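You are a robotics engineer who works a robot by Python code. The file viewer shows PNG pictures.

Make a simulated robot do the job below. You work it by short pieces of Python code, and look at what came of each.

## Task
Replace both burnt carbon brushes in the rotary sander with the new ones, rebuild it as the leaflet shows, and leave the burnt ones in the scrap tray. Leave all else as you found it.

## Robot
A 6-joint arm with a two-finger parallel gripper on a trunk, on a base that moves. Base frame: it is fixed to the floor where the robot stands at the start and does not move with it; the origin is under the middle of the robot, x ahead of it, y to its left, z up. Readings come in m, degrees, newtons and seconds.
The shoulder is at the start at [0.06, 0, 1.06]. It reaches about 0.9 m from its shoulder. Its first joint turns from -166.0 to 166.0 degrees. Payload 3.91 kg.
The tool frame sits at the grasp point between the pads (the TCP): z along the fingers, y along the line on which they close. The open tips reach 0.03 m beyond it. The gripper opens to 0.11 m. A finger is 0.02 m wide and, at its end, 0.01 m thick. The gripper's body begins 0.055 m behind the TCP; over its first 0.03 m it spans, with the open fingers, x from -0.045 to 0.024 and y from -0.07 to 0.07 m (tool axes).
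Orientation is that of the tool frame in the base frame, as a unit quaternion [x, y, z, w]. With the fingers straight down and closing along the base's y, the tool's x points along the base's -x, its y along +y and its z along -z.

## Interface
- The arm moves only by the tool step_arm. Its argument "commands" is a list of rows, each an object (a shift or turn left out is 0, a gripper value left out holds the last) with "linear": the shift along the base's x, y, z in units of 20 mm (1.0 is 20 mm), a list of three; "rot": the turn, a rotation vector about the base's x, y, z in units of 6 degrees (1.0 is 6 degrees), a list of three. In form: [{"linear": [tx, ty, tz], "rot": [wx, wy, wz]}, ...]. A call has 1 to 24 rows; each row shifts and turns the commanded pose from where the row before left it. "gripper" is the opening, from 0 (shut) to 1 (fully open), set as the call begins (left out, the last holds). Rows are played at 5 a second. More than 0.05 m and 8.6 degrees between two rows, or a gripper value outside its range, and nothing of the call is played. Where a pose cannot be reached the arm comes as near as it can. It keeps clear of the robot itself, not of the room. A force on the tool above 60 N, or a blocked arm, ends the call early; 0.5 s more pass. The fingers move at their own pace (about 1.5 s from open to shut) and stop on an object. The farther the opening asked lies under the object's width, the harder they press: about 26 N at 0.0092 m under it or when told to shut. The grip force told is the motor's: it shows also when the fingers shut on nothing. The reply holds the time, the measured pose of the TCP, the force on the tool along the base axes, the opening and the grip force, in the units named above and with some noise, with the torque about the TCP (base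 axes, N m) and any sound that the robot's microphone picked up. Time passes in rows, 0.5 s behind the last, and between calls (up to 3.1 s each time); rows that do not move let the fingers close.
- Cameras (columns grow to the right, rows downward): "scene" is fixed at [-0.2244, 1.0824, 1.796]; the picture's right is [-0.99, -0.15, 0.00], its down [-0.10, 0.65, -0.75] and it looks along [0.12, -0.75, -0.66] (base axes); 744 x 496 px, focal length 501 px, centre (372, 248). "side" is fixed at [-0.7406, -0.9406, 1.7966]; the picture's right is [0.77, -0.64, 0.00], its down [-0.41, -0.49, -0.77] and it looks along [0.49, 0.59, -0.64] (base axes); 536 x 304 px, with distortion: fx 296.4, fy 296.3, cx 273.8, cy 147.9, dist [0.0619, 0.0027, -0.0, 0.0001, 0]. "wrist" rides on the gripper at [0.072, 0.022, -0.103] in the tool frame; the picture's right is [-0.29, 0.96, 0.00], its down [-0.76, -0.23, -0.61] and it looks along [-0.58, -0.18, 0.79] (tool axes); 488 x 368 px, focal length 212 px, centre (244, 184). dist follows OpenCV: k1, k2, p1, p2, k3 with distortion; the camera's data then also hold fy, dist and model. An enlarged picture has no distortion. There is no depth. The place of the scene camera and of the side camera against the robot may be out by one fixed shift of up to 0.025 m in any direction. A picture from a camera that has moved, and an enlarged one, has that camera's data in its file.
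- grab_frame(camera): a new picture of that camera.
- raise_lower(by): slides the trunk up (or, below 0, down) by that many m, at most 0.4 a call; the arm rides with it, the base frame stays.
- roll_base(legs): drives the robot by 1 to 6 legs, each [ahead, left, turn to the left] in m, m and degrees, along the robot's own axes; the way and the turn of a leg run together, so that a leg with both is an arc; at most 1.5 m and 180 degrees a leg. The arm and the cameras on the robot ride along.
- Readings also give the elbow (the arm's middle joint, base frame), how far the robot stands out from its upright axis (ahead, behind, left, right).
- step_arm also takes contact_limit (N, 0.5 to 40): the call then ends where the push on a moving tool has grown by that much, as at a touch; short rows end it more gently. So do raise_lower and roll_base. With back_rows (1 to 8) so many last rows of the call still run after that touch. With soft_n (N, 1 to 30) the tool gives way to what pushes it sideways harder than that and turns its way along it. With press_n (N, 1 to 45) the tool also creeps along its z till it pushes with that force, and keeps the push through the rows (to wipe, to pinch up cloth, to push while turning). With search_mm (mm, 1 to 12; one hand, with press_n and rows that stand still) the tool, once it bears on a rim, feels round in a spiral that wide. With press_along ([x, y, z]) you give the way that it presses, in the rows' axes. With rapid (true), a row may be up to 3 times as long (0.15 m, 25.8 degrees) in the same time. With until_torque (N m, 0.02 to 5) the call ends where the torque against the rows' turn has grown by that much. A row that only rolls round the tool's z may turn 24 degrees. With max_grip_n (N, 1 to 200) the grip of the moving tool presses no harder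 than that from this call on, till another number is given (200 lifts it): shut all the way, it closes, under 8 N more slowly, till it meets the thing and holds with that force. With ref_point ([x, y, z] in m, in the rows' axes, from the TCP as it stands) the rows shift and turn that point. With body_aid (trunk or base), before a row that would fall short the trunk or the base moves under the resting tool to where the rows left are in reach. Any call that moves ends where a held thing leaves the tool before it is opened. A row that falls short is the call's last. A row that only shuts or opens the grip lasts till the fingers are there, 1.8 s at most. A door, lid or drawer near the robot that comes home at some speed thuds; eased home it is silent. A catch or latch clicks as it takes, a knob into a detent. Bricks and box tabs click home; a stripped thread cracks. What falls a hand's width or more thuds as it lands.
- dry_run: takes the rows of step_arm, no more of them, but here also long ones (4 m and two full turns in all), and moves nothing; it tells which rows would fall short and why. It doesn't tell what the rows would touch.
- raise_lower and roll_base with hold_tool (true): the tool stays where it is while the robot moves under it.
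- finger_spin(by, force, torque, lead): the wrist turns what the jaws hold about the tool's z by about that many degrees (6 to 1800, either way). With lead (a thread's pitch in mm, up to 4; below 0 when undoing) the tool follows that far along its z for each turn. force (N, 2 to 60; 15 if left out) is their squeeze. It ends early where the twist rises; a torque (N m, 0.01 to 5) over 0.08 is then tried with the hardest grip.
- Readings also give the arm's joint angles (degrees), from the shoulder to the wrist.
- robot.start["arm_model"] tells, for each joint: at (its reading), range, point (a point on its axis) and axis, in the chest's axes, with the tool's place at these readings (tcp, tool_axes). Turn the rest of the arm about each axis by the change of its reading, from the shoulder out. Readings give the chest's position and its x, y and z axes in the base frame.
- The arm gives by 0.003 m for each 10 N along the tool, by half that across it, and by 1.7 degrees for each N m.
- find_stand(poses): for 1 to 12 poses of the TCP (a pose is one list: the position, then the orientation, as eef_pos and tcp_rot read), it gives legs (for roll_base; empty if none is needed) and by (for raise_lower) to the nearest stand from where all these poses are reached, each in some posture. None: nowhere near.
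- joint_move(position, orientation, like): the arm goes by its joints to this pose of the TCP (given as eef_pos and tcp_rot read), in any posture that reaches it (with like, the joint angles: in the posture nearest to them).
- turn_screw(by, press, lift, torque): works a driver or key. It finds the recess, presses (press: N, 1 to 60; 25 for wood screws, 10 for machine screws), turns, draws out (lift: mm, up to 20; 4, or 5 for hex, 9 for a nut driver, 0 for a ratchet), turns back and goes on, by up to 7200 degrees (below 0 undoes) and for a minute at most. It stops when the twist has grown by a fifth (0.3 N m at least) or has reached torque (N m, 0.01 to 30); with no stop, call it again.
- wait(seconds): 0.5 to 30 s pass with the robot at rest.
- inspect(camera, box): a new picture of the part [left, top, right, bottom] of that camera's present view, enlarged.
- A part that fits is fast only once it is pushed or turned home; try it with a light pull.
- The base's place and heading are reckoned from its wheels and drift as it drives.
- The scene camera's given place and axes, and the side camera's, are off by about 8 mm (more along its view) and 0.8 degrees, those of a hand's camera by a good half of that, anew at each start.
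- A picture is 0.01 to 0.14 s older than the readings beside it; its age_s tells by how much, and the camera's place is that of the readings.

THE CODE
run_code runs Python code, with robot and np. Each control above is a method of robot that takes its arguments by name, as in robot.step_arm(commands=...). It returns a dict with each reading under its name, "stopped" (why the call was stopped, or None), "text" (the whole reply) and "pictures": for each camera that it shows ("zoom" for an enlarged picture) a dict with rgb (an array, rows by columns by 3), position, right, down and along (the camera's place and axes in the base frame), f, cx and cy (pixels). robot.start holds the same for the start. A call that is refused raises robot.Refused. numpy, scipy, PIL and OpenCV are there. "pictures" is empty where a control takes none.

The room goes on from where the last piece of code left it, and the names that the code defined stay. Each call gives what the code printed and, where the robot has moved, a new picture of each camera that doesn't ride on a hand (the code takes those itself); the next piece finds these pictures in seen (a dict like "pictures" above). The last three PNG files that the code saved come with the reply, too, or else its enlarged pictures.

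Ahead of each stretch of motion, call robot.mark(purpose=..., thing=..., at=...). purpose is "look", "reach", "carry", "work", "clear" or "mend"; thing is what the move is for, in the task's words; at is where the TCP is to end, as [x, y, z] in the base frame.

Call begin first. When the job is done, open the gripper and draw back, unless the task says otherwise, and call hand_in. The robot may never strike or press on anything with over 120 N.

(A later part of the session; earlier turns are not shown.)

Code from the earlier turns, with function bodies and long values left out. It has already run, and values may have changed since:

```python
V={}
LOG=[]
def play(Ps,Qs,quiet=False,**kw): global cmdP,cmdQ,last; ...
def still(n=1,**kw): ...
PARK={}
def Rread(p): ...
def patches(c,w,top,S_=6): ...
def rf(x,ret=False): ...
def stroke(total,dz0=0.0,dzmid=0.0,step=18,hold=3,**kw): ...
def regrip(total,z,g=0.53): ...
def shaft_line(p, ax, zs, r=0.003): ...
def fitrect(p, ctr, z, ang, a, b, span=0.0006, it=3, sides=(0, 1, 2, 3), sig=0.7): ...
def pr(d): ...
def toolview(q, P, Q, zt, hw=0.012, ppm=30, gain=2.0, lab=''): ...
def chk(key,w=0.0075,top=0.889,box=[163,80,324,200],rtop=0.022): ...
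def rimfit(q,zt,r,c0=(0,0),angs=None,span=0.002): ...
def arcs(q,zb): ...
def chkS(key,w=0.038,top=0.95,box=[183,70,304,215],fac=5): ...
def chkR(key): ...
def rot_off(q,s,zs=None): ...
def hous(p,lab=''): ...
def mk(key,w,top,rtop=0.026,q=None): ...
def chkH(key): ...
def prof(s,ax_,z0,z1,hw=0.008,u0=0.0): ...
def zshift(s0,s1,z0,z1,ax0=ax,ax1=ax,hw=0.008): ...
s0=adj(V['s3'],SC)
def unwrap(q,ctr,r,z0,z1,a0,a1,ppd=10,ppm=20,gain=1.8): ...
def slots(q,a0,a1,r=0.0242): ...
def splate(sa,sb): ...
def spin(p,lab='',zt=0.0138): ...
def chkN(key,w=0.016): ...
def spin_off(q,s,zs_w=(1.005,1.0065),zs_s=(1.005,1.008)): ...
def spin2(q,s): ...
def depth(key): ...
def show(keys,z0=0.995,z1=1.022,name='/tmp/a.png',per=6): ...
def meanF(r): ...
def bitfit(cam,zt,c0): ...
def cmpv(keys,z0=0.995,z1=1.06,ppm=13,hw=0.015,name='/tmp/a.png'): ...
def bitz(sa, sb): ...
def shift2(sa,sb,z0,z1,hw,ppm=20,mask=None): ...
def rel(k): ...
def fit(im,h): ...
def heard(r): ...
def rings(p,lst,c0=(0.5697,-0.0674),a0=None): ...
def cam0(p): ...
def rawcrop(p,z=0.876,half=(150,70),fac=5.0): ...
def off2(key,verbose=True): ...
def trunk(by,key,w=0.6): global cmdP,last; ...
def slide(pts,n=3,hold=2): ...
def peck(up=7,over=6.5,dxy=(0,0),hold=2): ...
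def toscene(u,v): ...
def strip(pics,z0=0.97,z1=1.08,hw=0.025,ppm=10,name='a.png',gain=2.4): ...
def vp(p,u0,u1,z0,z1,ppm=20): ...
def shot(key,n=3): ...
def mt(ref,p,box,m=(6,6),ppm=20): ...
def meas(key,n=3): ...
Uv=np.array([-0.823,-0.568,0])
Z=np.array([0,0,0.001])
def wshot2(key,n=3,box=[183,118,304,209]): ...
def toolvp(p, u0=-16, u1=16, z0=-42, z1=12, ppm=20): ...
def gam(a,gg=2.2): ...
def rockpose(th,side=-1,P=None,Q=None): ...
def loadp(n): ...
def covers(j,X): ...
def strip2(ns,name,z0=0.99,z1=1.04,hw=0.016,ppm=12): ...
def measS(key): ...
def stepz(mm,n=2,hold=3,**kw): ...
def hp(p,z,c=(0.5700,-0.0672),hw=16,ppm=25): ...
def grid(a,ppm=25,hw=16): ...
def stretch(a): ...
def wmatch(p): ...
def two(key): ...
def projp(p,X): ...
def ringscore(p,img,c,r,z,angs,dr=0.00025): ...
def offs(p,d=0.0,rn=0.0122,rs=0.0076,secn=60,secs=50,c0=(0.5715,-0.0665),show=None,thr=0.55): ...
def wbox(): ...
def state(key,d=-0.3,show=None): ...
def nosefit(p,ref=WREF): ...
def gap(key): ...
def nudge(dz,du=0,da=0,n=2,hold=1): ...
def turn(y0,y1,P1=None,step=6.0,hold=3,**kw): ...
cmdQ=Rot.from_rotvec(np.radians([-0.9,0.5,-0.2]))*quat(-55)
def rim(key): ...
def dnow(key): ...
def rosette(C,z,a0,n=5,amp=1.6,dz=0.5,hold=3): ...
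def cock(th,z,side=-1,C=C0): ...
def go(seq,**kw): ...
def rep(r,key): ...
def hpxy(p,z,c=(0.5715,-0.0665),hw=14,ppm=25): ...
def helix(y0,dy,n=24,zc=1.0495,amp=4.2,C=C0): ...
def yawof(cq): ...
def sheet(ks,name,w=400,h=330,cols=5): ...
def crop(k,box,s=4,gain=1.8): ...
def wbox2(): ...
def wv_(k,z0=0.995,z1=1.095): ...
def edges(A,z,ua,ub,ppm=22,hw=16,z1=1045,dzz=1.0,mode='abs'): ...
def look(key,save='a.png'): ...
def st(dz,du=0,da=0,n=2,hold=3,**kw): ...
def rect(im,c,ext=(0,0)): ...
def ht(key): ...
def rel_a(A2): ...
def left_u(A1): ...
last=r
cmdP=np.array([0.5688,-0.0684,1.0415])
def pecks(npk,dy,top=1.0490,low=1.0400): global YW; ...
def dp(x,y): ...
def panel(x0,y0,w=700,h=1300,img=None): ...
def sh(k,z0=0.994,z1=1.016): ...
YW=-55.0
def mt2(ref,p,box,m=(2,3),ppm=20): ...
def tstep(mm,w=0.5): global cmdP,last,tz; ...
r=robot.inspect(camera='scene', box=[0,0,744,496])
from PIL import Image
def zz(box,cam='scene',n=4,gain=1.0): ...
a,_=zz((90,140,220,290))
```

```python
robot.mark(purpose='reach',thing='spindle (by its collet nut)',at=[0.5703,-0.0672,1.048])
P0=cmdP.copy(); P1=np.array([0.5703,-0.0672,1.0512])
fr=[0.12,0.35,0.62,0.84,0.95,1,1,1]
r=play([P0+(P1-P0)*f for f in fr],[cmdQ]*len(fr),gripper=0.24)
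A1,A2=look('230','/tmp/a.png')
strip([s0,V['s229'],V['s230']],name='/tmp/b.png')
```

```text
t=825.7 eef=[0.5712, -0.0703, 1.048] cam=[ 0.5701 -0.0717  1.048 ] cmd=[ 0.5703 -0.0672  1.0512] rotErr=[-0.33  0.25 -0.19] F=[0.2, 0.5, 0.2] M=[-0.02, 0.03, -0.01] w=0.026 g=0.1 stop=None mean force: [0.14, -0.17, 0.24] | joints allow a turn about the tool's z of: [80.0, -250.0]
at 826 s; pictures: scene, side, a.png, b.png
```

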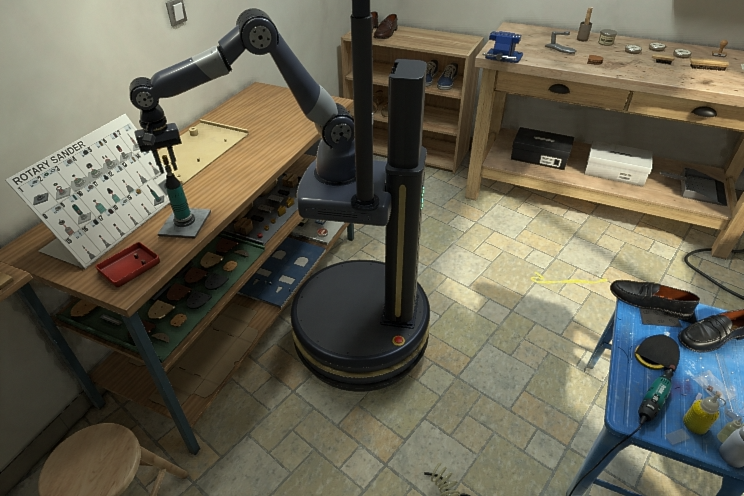

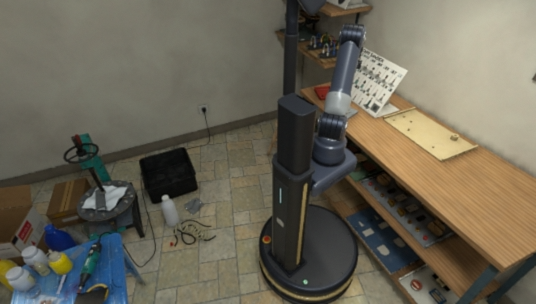

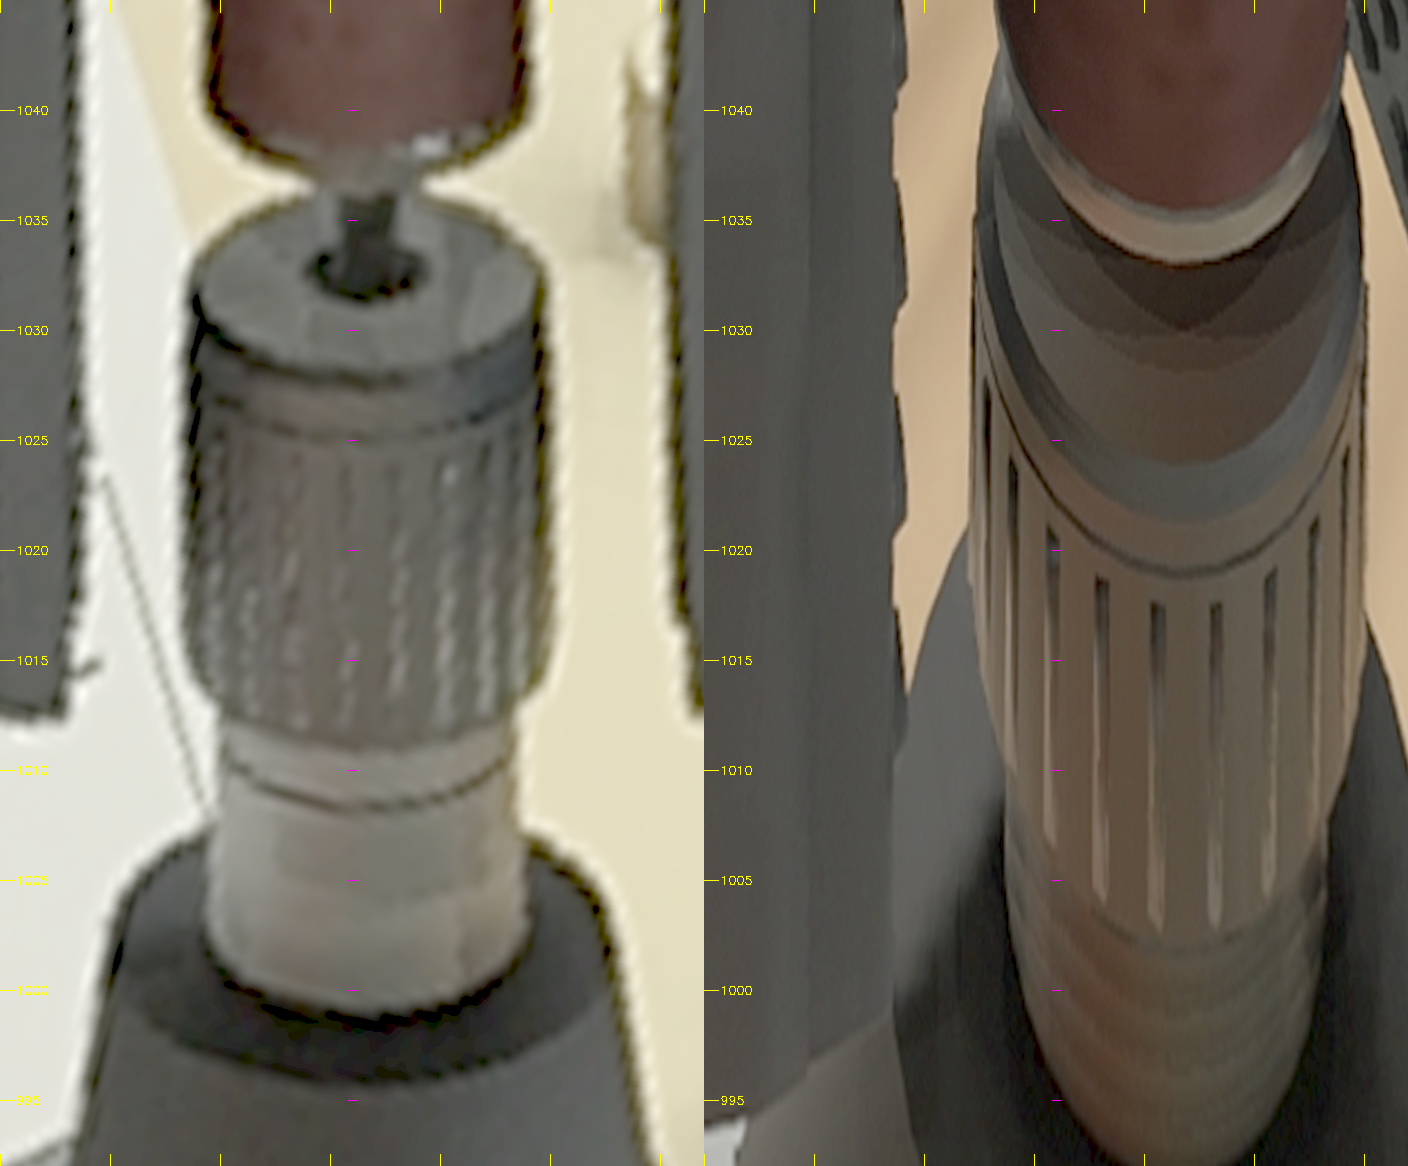

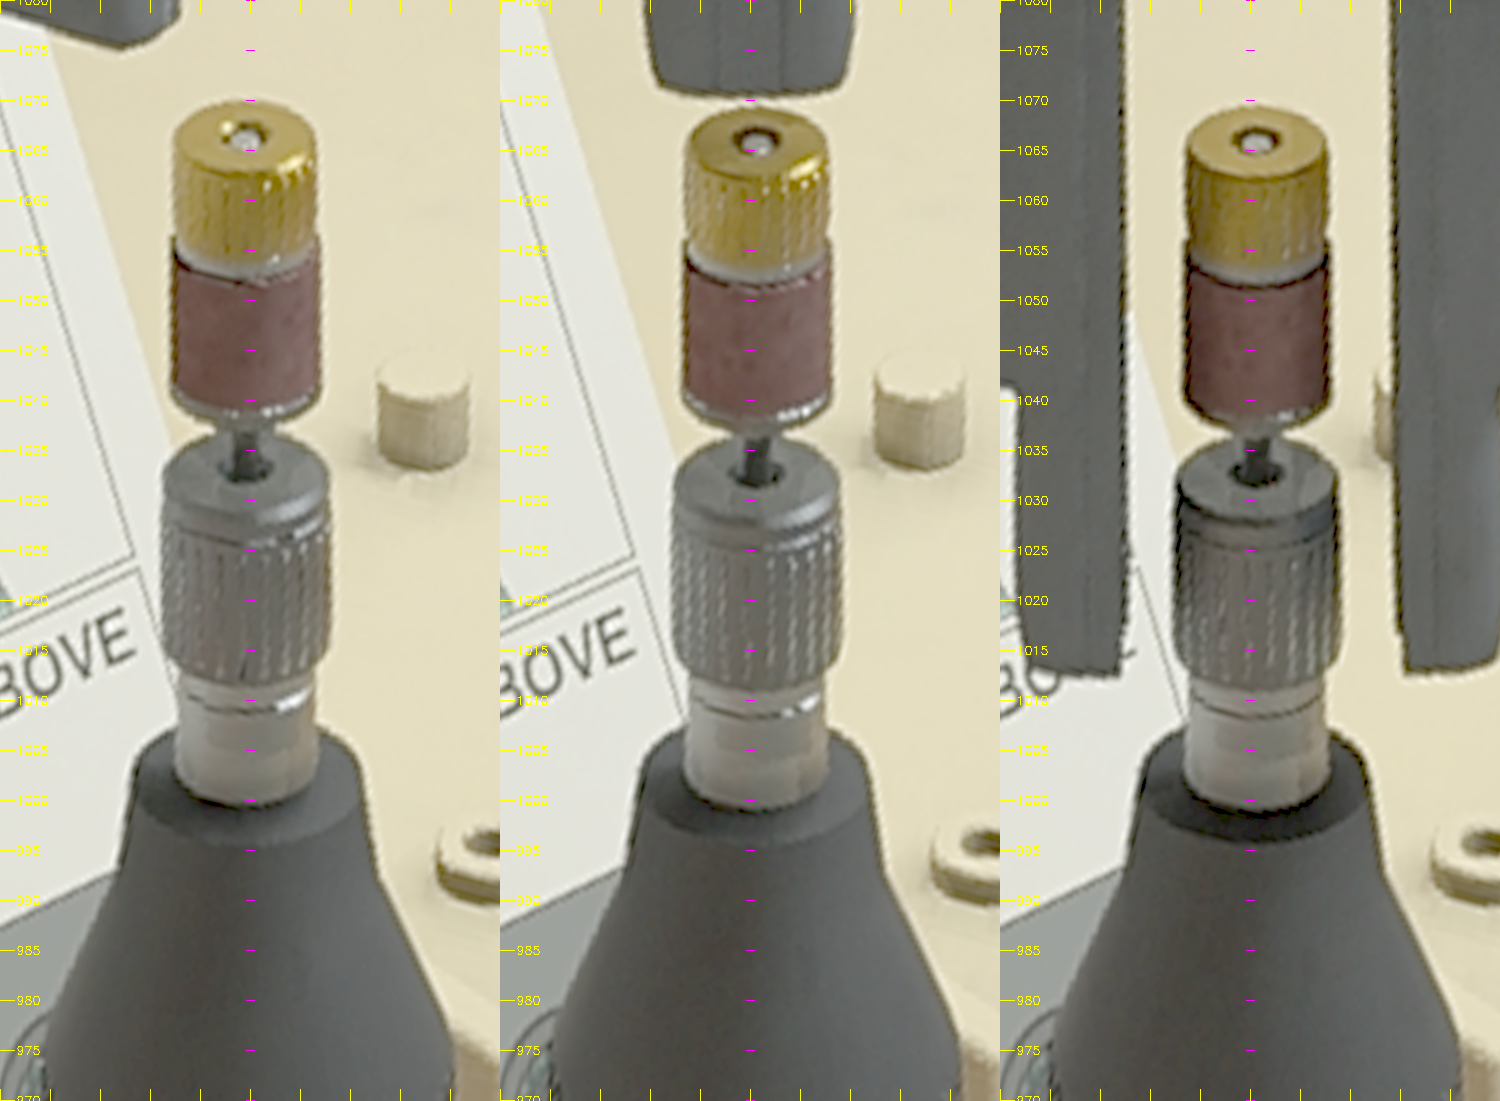

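```python
robot.mark(purpose='work',thing='spindle (light pull check)',at=[0.5703,-0.0672,1.051])
r=still(8,gripper=0.0,max_grip_n=12)
for k in range(3):
    r=st(1.0,n=3,hold=3,contact_limit=2.0)
    if r['stopped']: break
shot('231'); strip([s0,V['s230'],V['s231']],z0=0.99,z1=1.075,hw=0.02,ppm=12,name='/tmp/b.png')
```

```text
t=828.1 eef=[0.5718, -0.0699, 1.0472] cam=[ 0.571  -0.071   1.0474] cmd=[ 0.5703 -0.0672  1.0512] rotErr=[-0.06  0.02 -0.16] F=[0.0, -0.1, 0.0] M=[0.0, 0.03, 0.02] w=0.0163 g=9.4 stop=None mean force: [0.01, 0.0, -0.15] | joints allow a turn about the tool's z of: [80.0, -250.0]
t=829.3 eef=[0.5723, -0.0698, 1.0493] cam=[ 0.5725 -0.0689  1.0482] cmd=[ 0.5703 -0.0672  1.0522] rotErr=[ 0.06  0.03 -0.12] F=[-0.3, 1.7, 0.3] M=[0.04, 0.0, -0.02] w=0.0163 g=10.6 stop=stopped in row 4: the force on the tool changed by as much as was asked; the commanded pose now lies on the row's line, as far along as the tool got joints allow a turn about the tool's z of: [80.0, -250.0] | stopped in row 4: the force on the tool changed by as much as was asked; the commanded pose now lies on the row's line, as far along as the tool got
z 1052.2 eef [0.5723, -0.0698, 1.0493] F [-0.3, 1.7, 0.3] mean None w 0.0163 [] stopped in row 4: the force on the tool changed by as much as was asked; the commanded pose now lies on the row's line, as far along as the tool got
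at 829 s; pictures: scene, side, b.png
```

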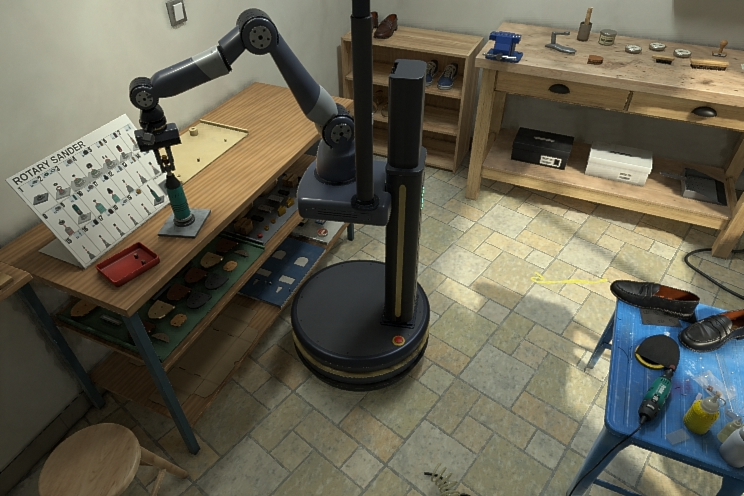

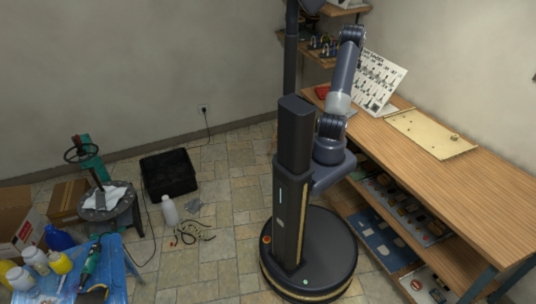

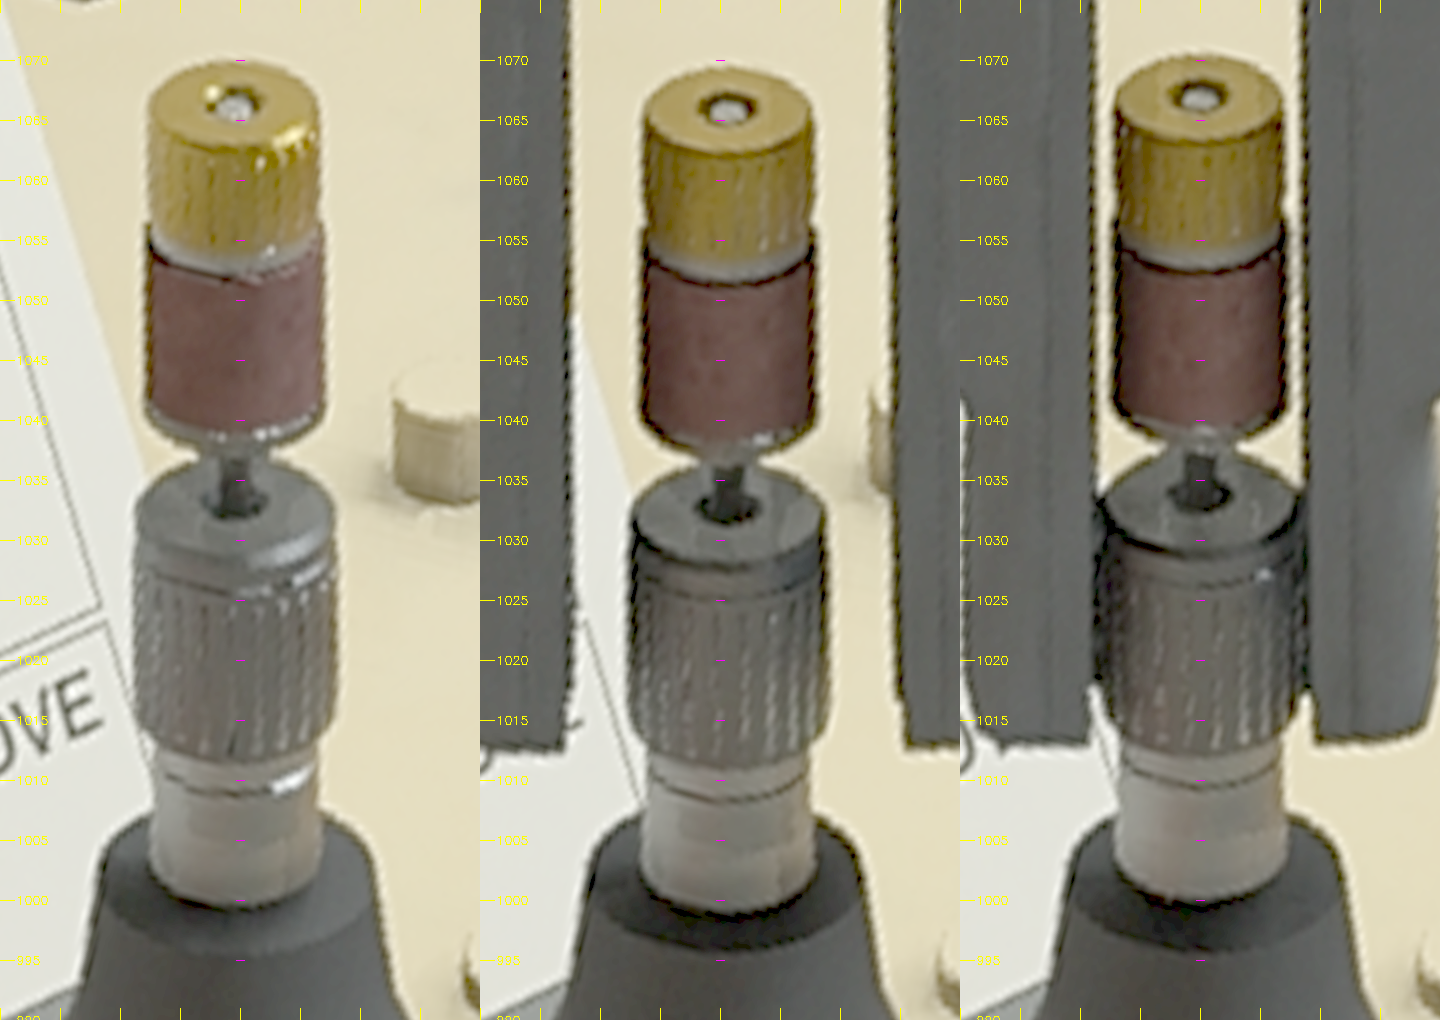

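```python
robot.mark(purpose='mend',thing='spindle (lift clear, to seat it anew)',at=[0.5703,-0.0672,1.064])
P0=cmdP.copy()
zs=[2,6,14,28,46,62,70,70,62,46,30,20,16,16,16,16]
r=play([P0+Z*z for z in zs],[cmdQ]*len(zs),gripper=0.0,max_grip_n=200)
A1,A2=look('232','/tmp/a.png')
```

```text
t=832.6 eef=[0.571, -0.0696, 1.0645] cam=[ 0.5711 -0.0707  1.0638] cmd=[ 0.5703 -0.0672  1.0682] rotErr=[-0.08  0.12 -0.06] F=[0.2, -0.5, -0.8] M=[0.03, -0.03, 0.01] w=0.0162 g=25.7 stop=None mean force: [0.34, -0.21, -0.51] | joints allow a turn about the tool's z of: [80.0, -250.0]
at 833 s; pictures: scene, side, a.png
```

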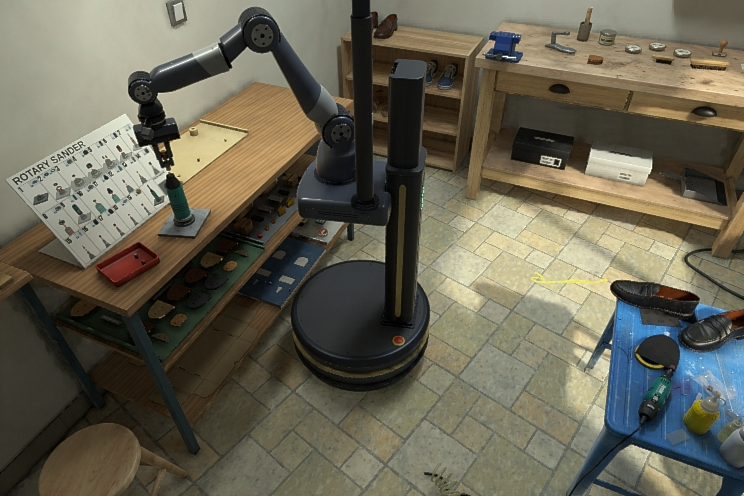

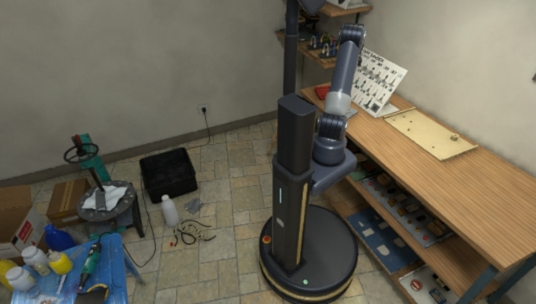

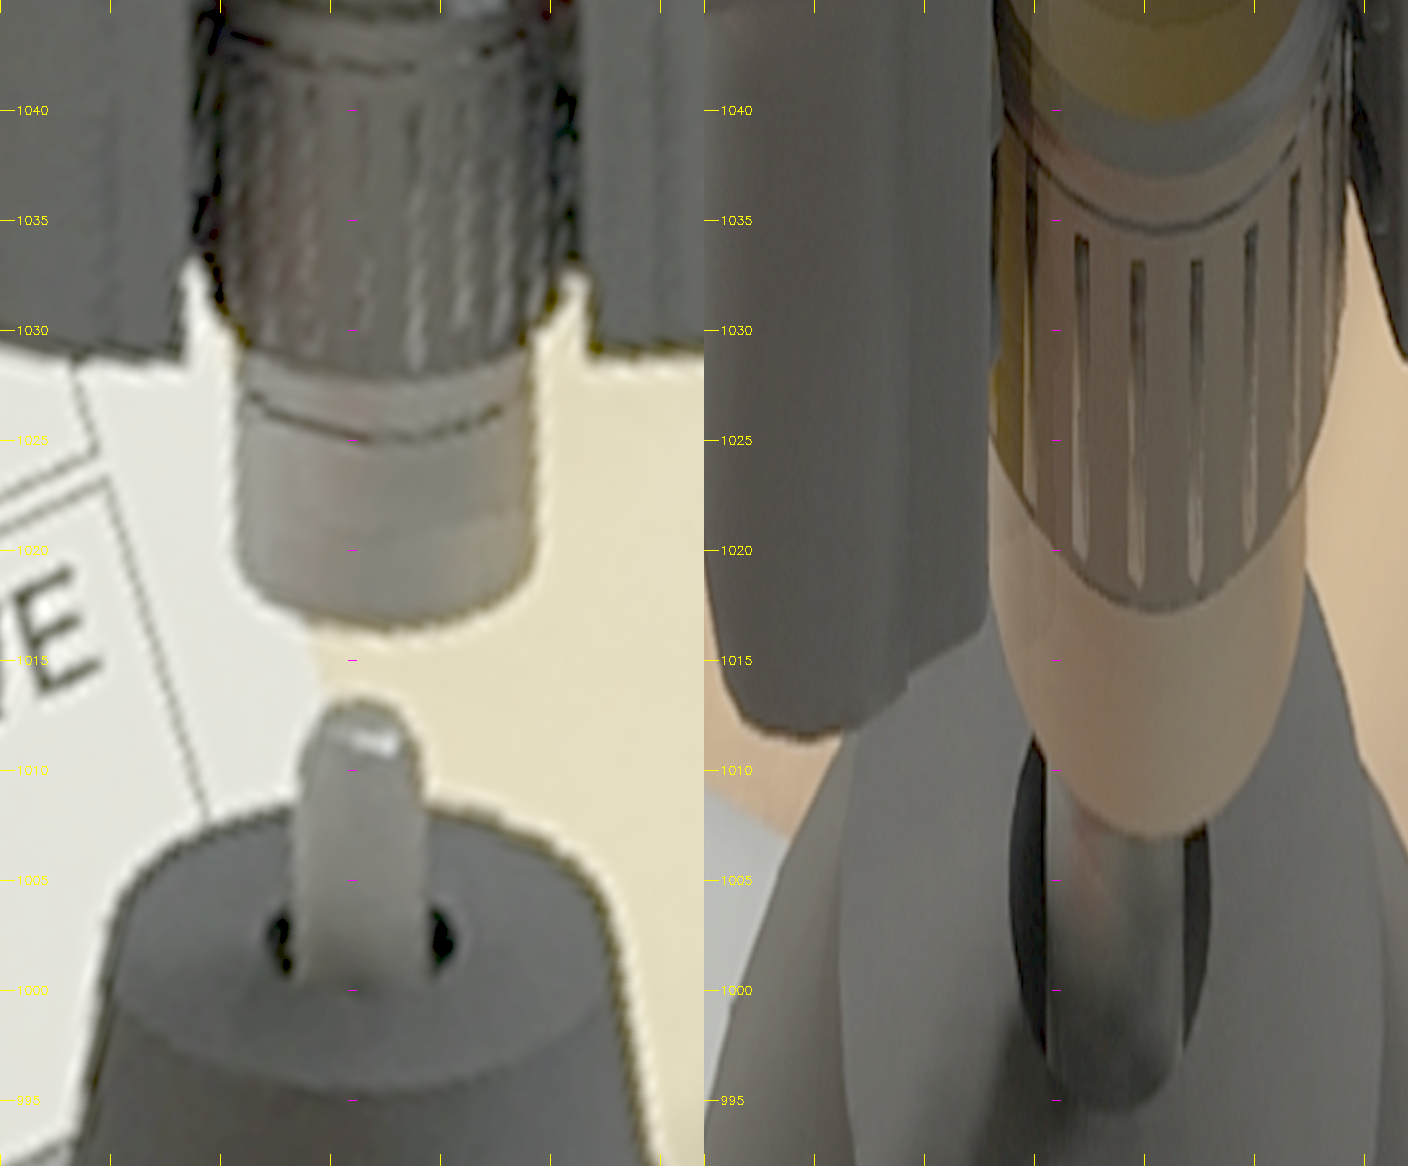

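```python
robot.mark(purpose='work',thing='rotor (press its shaft home)',at=[0.567,-0.0695,1.056])
r=st(-6.0,du=4.0,n=4,hold=3)
shot('233_0'); Fs=[]
for k in range(6):
    r=st(-1.0,n=2,hold=3); shot('233_%d'%(k+1)); f=meanF(r)[2]; Fs.append(f)
    if f>6.5: break
ks=['233_%d'%i for i in range(len(Fs)+1)]
strip([V['s'+k] for k in ks],z0=0.995,z1=1.04,hw=0.011,ppm=11,name='/tmp/b.png')
```

```text
z 1062.2 eef [0.5685, -0.0717, 1.0588] F [0.2, 0.2, -1.7] mean [ 0.15 -0.48 -1.  ] w 0.0162 [] None
z 1061.2 eef [0.5684, -0.0721, 1.0578] F [0.5, -0.4, -0.8] mean [-0.12 -0.36 -0.41] w 0.0162 [] None
z 1060.2 eef [0.5682, -0.0725, 1.0571] F [0.5, 0.6, -1.3] mean [-0.03 -0.05 -0.85] w 0.0162 [] None
z 1059.2 eef [0.5678, -0.0711, 1.0556] F [0.0, 0.3, 2.0] mean [ 0.53 -0.23  1.78] w 0.0162 [] None
z 1058.2 eef [0.5677, -0.0712, 1.0555] F [-0.3, -0.2, 3.7] mean [0.01 0.03 4.2 ] w 0.0162 [] None
z 1057.2 eef [0.5677, -0.0712, 1.0555] F [0.0, 0.6, 5.5] mean [-0.04  0.15  6.19] w 0.0162 [] None
z 1056.2 eef [0.5676, -0.0708, 1.0554] F [0.6, -1.1, 8.6] mean [ 0.32 -1.16  7.89] w 0.0162 [] None
at 841 s; pictures: scene, side, b.png
```

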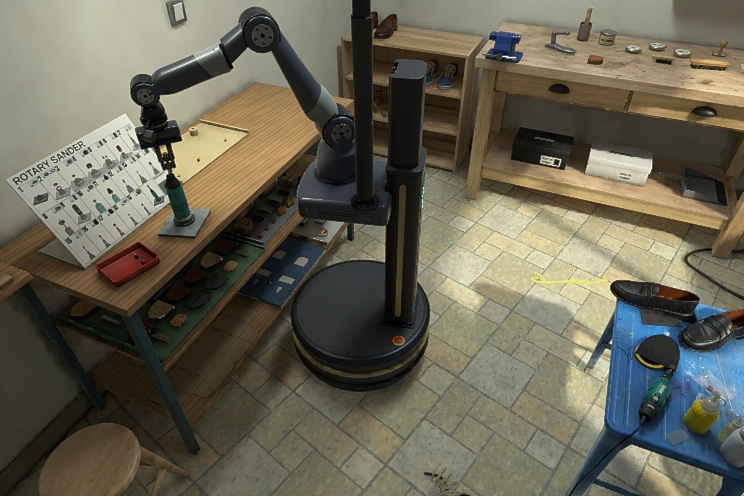

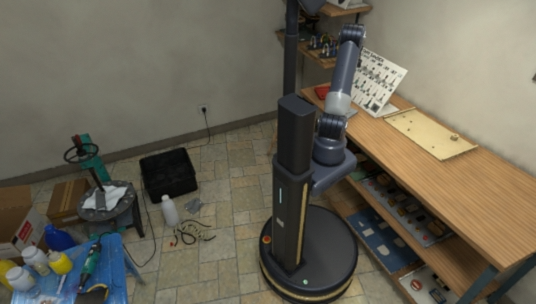

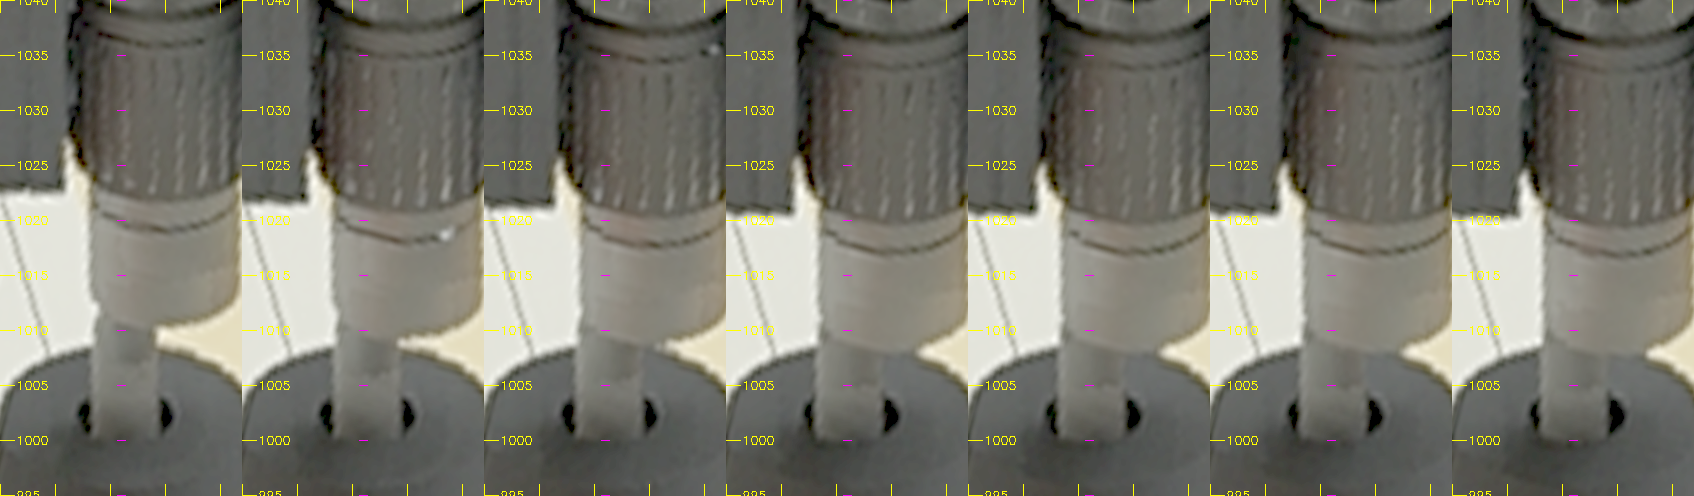

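```python
robot.mark(purpose='mend',thing='spindle (centre over the shaft)',at=[0.571,-0.067,1.060])
P0=cmdP.copy(); C1=np.array([0.5703,-0.0672,0])-Uv*0.0011
zs=[1060,1066,1080,1100,1115,1115,1100,1080,1068,1063.5,1063,1063,1063,1063]
fx=[0,0,0.3,0.7,1,1,1,1,1,1,1,1,1,1]
Ps=[np.r_[P0[:2]+(C1[:2]-P0[:2])*f,z/1000] for z,f in zip(zs,fx)]
r=play(Ps,[cmdQ]*len(Ps))
A1,A2=look('234','/tmp/a.png')
```

```text
t=843.6 eef=[0.5729, -0.0709, 1.0593] cam=[ 0.572  -0.0709  1.0574] cmd=[ 0.5712 -0.0666  1.063 ] rotErr=[-0.19  0.27 -0.07] F=[-0.4, 0.0, -0.8] M=[-0.03, -0.05, -0.02] w=0.0162 g=26.9 stop=None mean force: [-0.2, -0.06, -0.73] | joints allow a turn about the tool's z of: [80.0, -250.0]
at 844 s; pictures: scene, side, a.png
```

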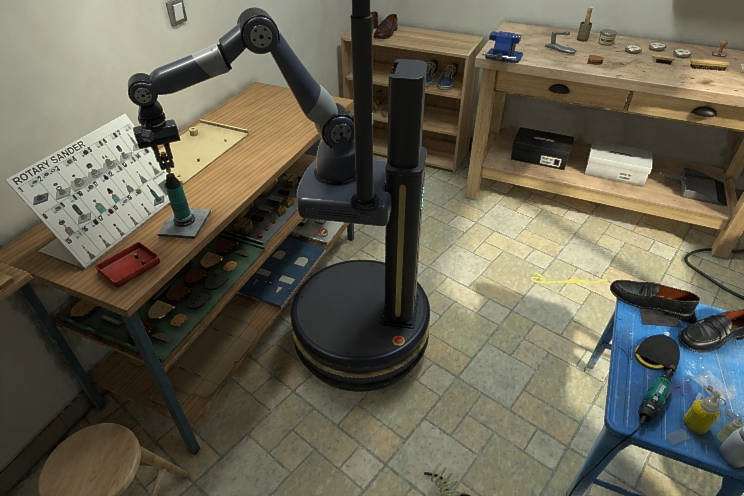

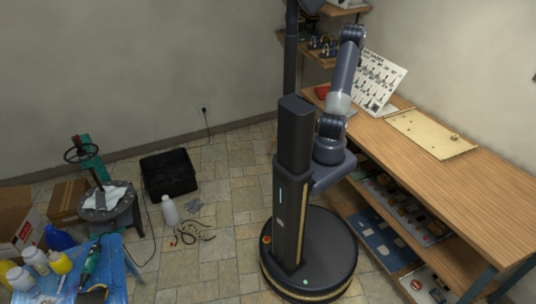

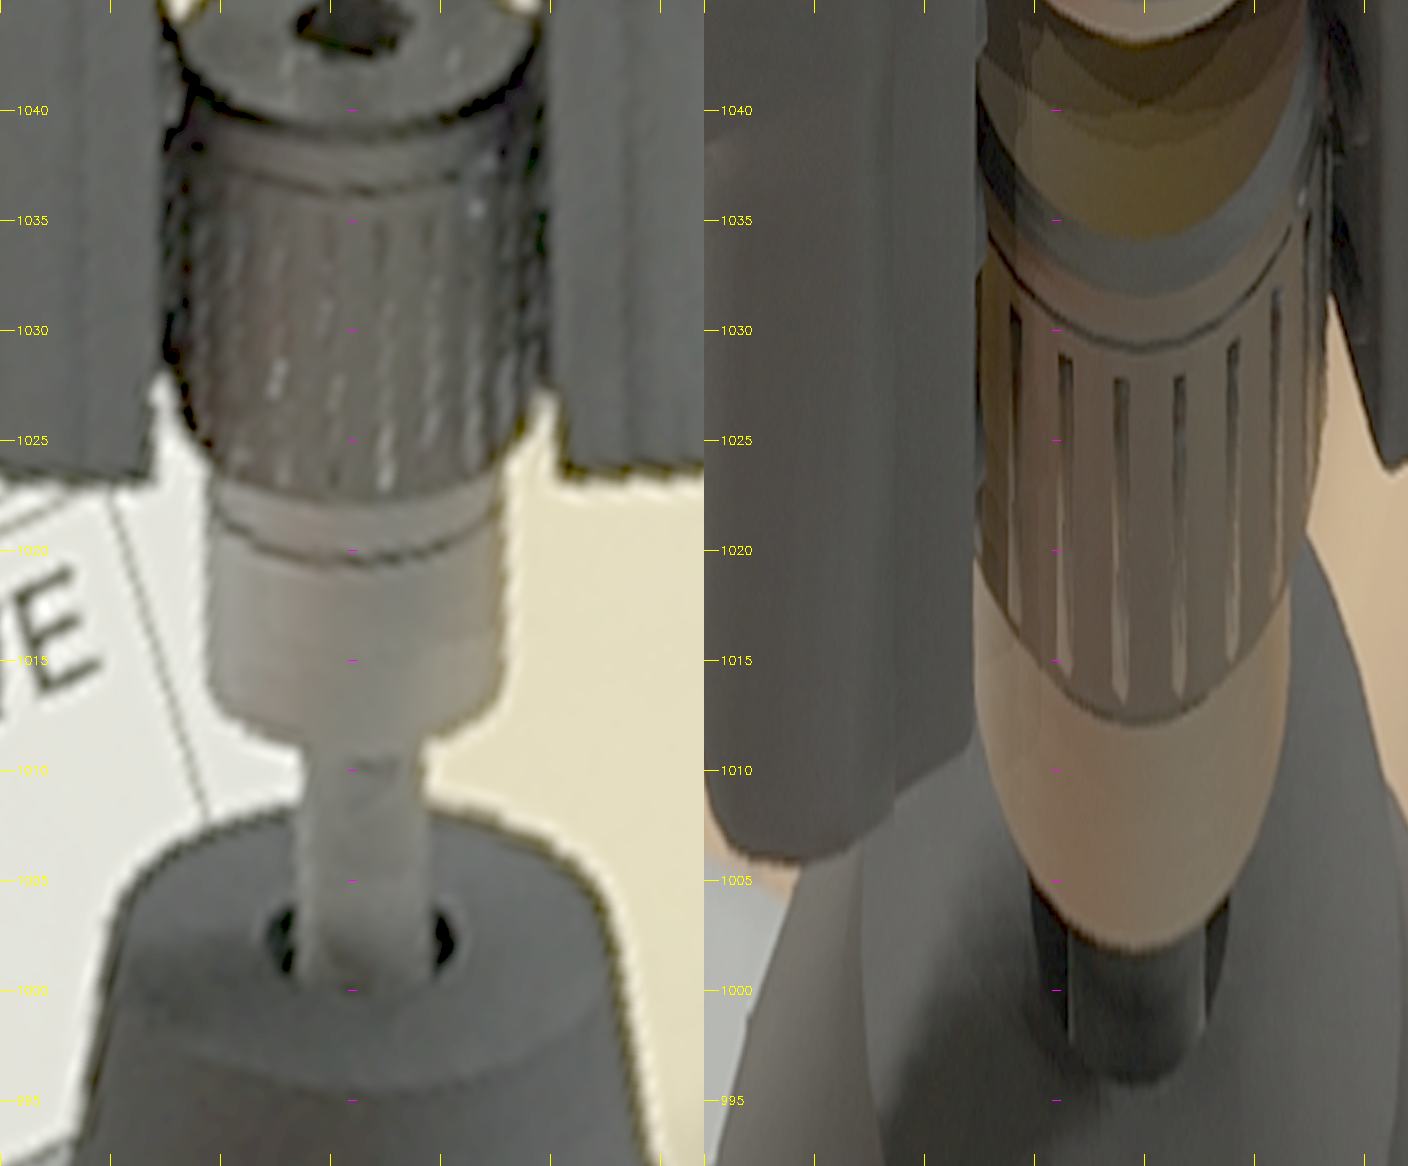

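```python
robot.mark(purpose='work',thing='spindle (press home)',at=[0.571,-0.067,1.047])
r=st(-5.0,du=0.3,da=-0.4,n=5,hold=3)
r=st(-3.5,n=4,hold=3); shot('235_0'); n_=0
if meanF(r)[2]<2:
  for k in range(8):
    r=st(-0.8,n=2,hold=3); n_+=1; shot('235_%d'%n_); f=meanF(r)[2]
    if f>6.0 or heard(r): break
strip([s0]+[V['s235_%d'%i] for i in range(n_+1)],z0=0.995,z1=1.03,hw=0.009,ppm=11,name='/tmp/b.png')
```

```text
z 1058.0 eef [0.5712, -0.07, 1.0546] F [-0.3, 0.5, -1.5] mean [ 0.02 -0.09 -0.6 ] w 0.0162 [] None
z 1054.5 eef [0.5728, -0.0702, 1.0498] F [0.3, -0.4, -1.1] mean [ 0.05 -0.01 -0.48] w 0.0162 [] None
z 1053.7 eef [0.5728, -0.0702, 1.0499] F [0.2, 0.1, -0.1] mean [-0.04  0.28 -0.51] w 0.0162 [] None
z 1052.9 eef [0.5725, -0.068, 1.0494] F [-0.1, -0.7, 0.3] mean [-0.1  -0.72 -0.02] w 0.0162 [] None
z 1052.1 eef [0.5723, -0.0691, 1.0482] F [-0.3, -0.5, 2.6] mean [-0.38 -0.66  1.99] w 0.0162 [] None
z 1051.3 eef [0.5719, -0.0688, 1.0477] F [0.5, -0.9, 4.3] mean [-0.15 -1.44  3.48] w 0.0162 [] None
z 1050.5 eef [0.5725, -0.0691, 1.0481] F [-1.1, -0.4, 2.6] mean [-0.22 -0.49  2.49] w 0.0162 [] None
z 1049.7 eef [0.5739, -0.0696, 1.0473] F [0.1, -0.1, 3.8] mean [-0.1  -0.1   3.59] w 0.0162 [] None
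z 1048.9 eef [0.5738, -0.0696, 1.0472] F [0.1, -0.3, 3.9] mean [0.04 0.39 4.29] w 0.0162 [] None
z 1048.1 eef [0.5737, -0.0697, 1.0472] F [0.3, -0.1, 6.0] mean [0.11 0.08 6.35] w 0.0162 [] None
at 856 s; pictures: scene, side, b.png
```

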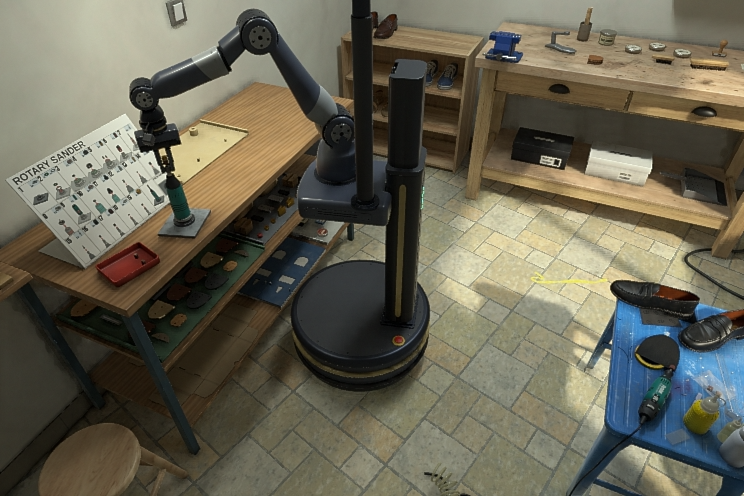

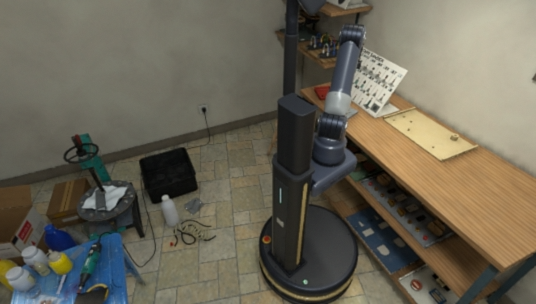

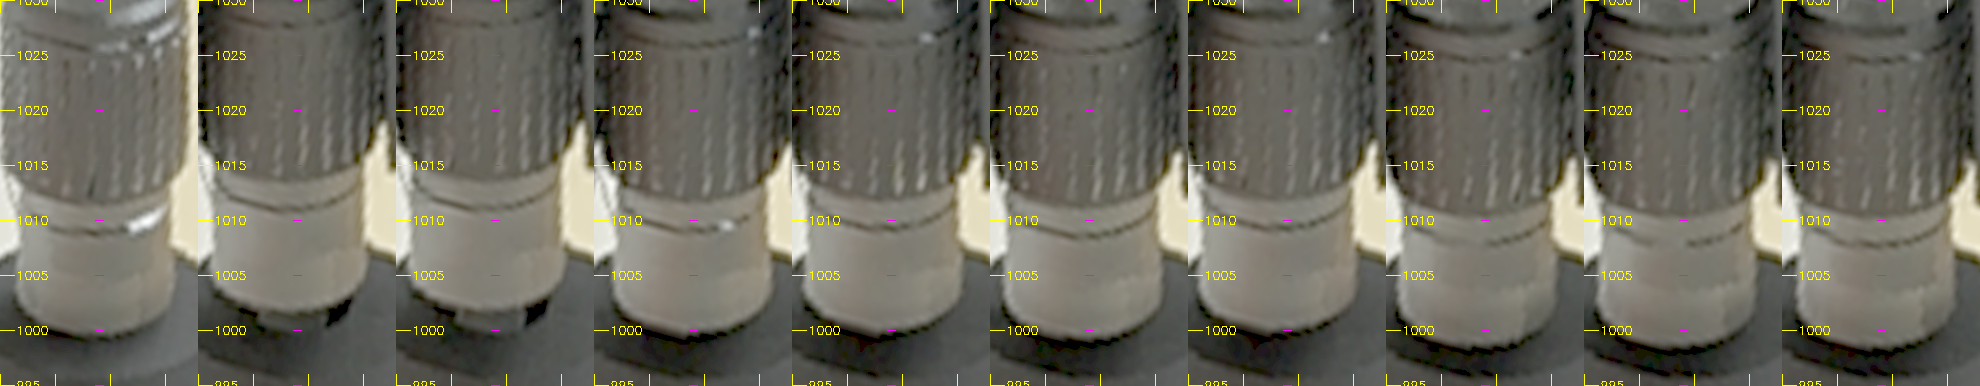

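```python
robot.mark(purpose='work',thing='spindle (light pull check)',at=[0.571,-0.067,1.050])
r=st(2.0,n=3,hold=3); shot('236_0'); n_=0
for k in range(5):
    r=st(0.7,n=2,hold=3); n_+=1; shot('236_%d'%n_); f=meanF(r)[2]
    if f<-2.0: break
strip([s0]+[V['s236_%d'%i] for i in range(n_+1)],z0=0.99,z1=1.03,hw=0.012,ppm=11,name='/tmp/b.png')
```

```text
z 1050.1 eef [0.5735, -0.0697, 1.0472] F [0.3, -1.2, 4.2] mean [ 0.13 -0.21  4.15] w 0.0162 [] None
z 1050.8 eef [0.5743, -0.0698, 1.0474] F [-0.3, -0.5, -1.0] mean [-0.17  0.18  0.03] w 0.0162 [] None
z 1051.5 eef [0.5715, -0.0688, 1.0505] F [-0.5, 0.1, 0.5] mean [-0.18  0.01  0.31] w 0.0162 [] None
z 1052.2 eef [0.5716, -0.0687, 1.0491] F [-0.1, -0.5, 1.8] mean [0.   0.11 1.95] w 0.0162 [] None
z 1052.9 eef [0.5715, -0.0688, 1.0492] F [-0.2, 0.5, 0.0] mean [-0.28 -0.45  0.24] w 0.0162 [] None
z 1053.6 eef [0.5715, -0.0688, 1.0492] F [0.0, 0.1, -0.1] mean [-0.06  0.25 -0.18] w 0.0162 [] None
at 862 s; pictures: scene, side, b.png
```

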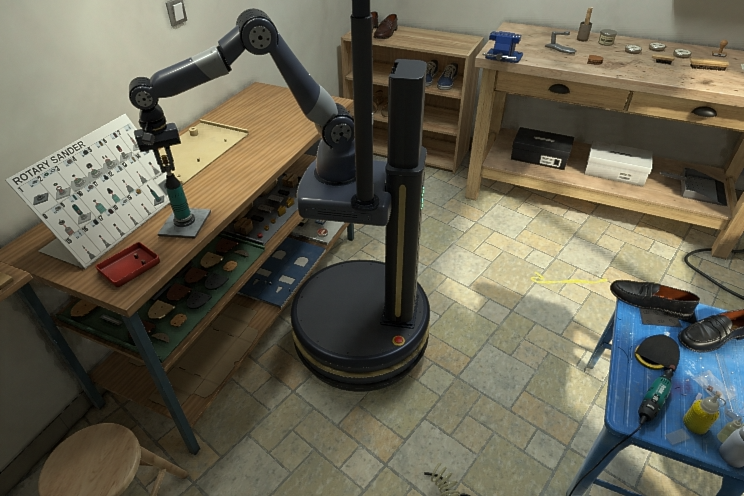

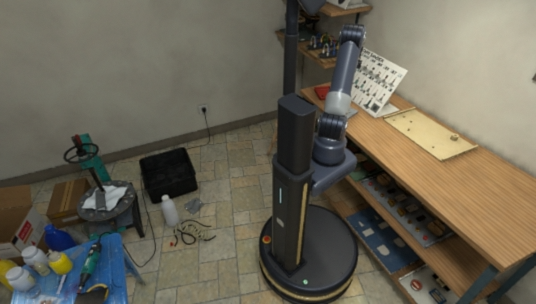

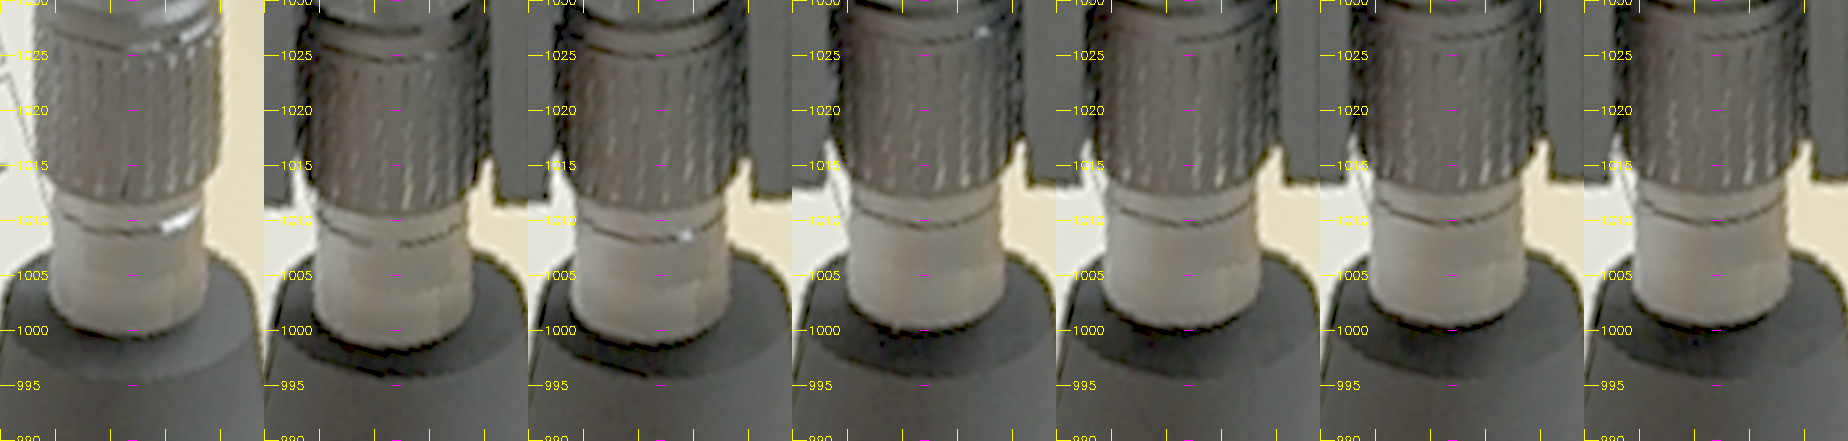

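```python
robot.mark(purpose='work',thing='spindle (press home, light pull check)',at=[0.571,-0.067,1.052])
r=st(-5.5,n=5,hold=3); shot('237a')
r=st(1.5,n=3,hold=6,gripper=0.0,max_grip_n=2); print(r['grasp_force']); shot('237b')
r=st(5.0,n=10,hold=3); print(r['grasp_force']); shot('237c')
strip([s0]+[V['s237'+i] for i in 'abc'],z0=0.99,z1=1.045,hw=0.014,ppm=13,name='/tmp/b.png')
```

```text
z 1048.1 eef [0.5736, -0.0678, 1.0462] F [-1.3, -0.6, 6.7] mean [-1.3  -1.71  5.78] w 0.0162 [] None
z 1049.6 eef [0.5738, -0.0695, 1.0464] F [0.5, -0.4, -0.4] mean [-0.06 -0.06 -0.49] w 0.0168 [] None
2.3
z 1054.6 eef [0.5733, -0.0687, 1.0516] F [0.3, -0.8, -1.3] mean [ 0.23  0.25 -0.38] w 0.0168 [] None
2.7
at 869 s; pictures: scene, side, b.png
```

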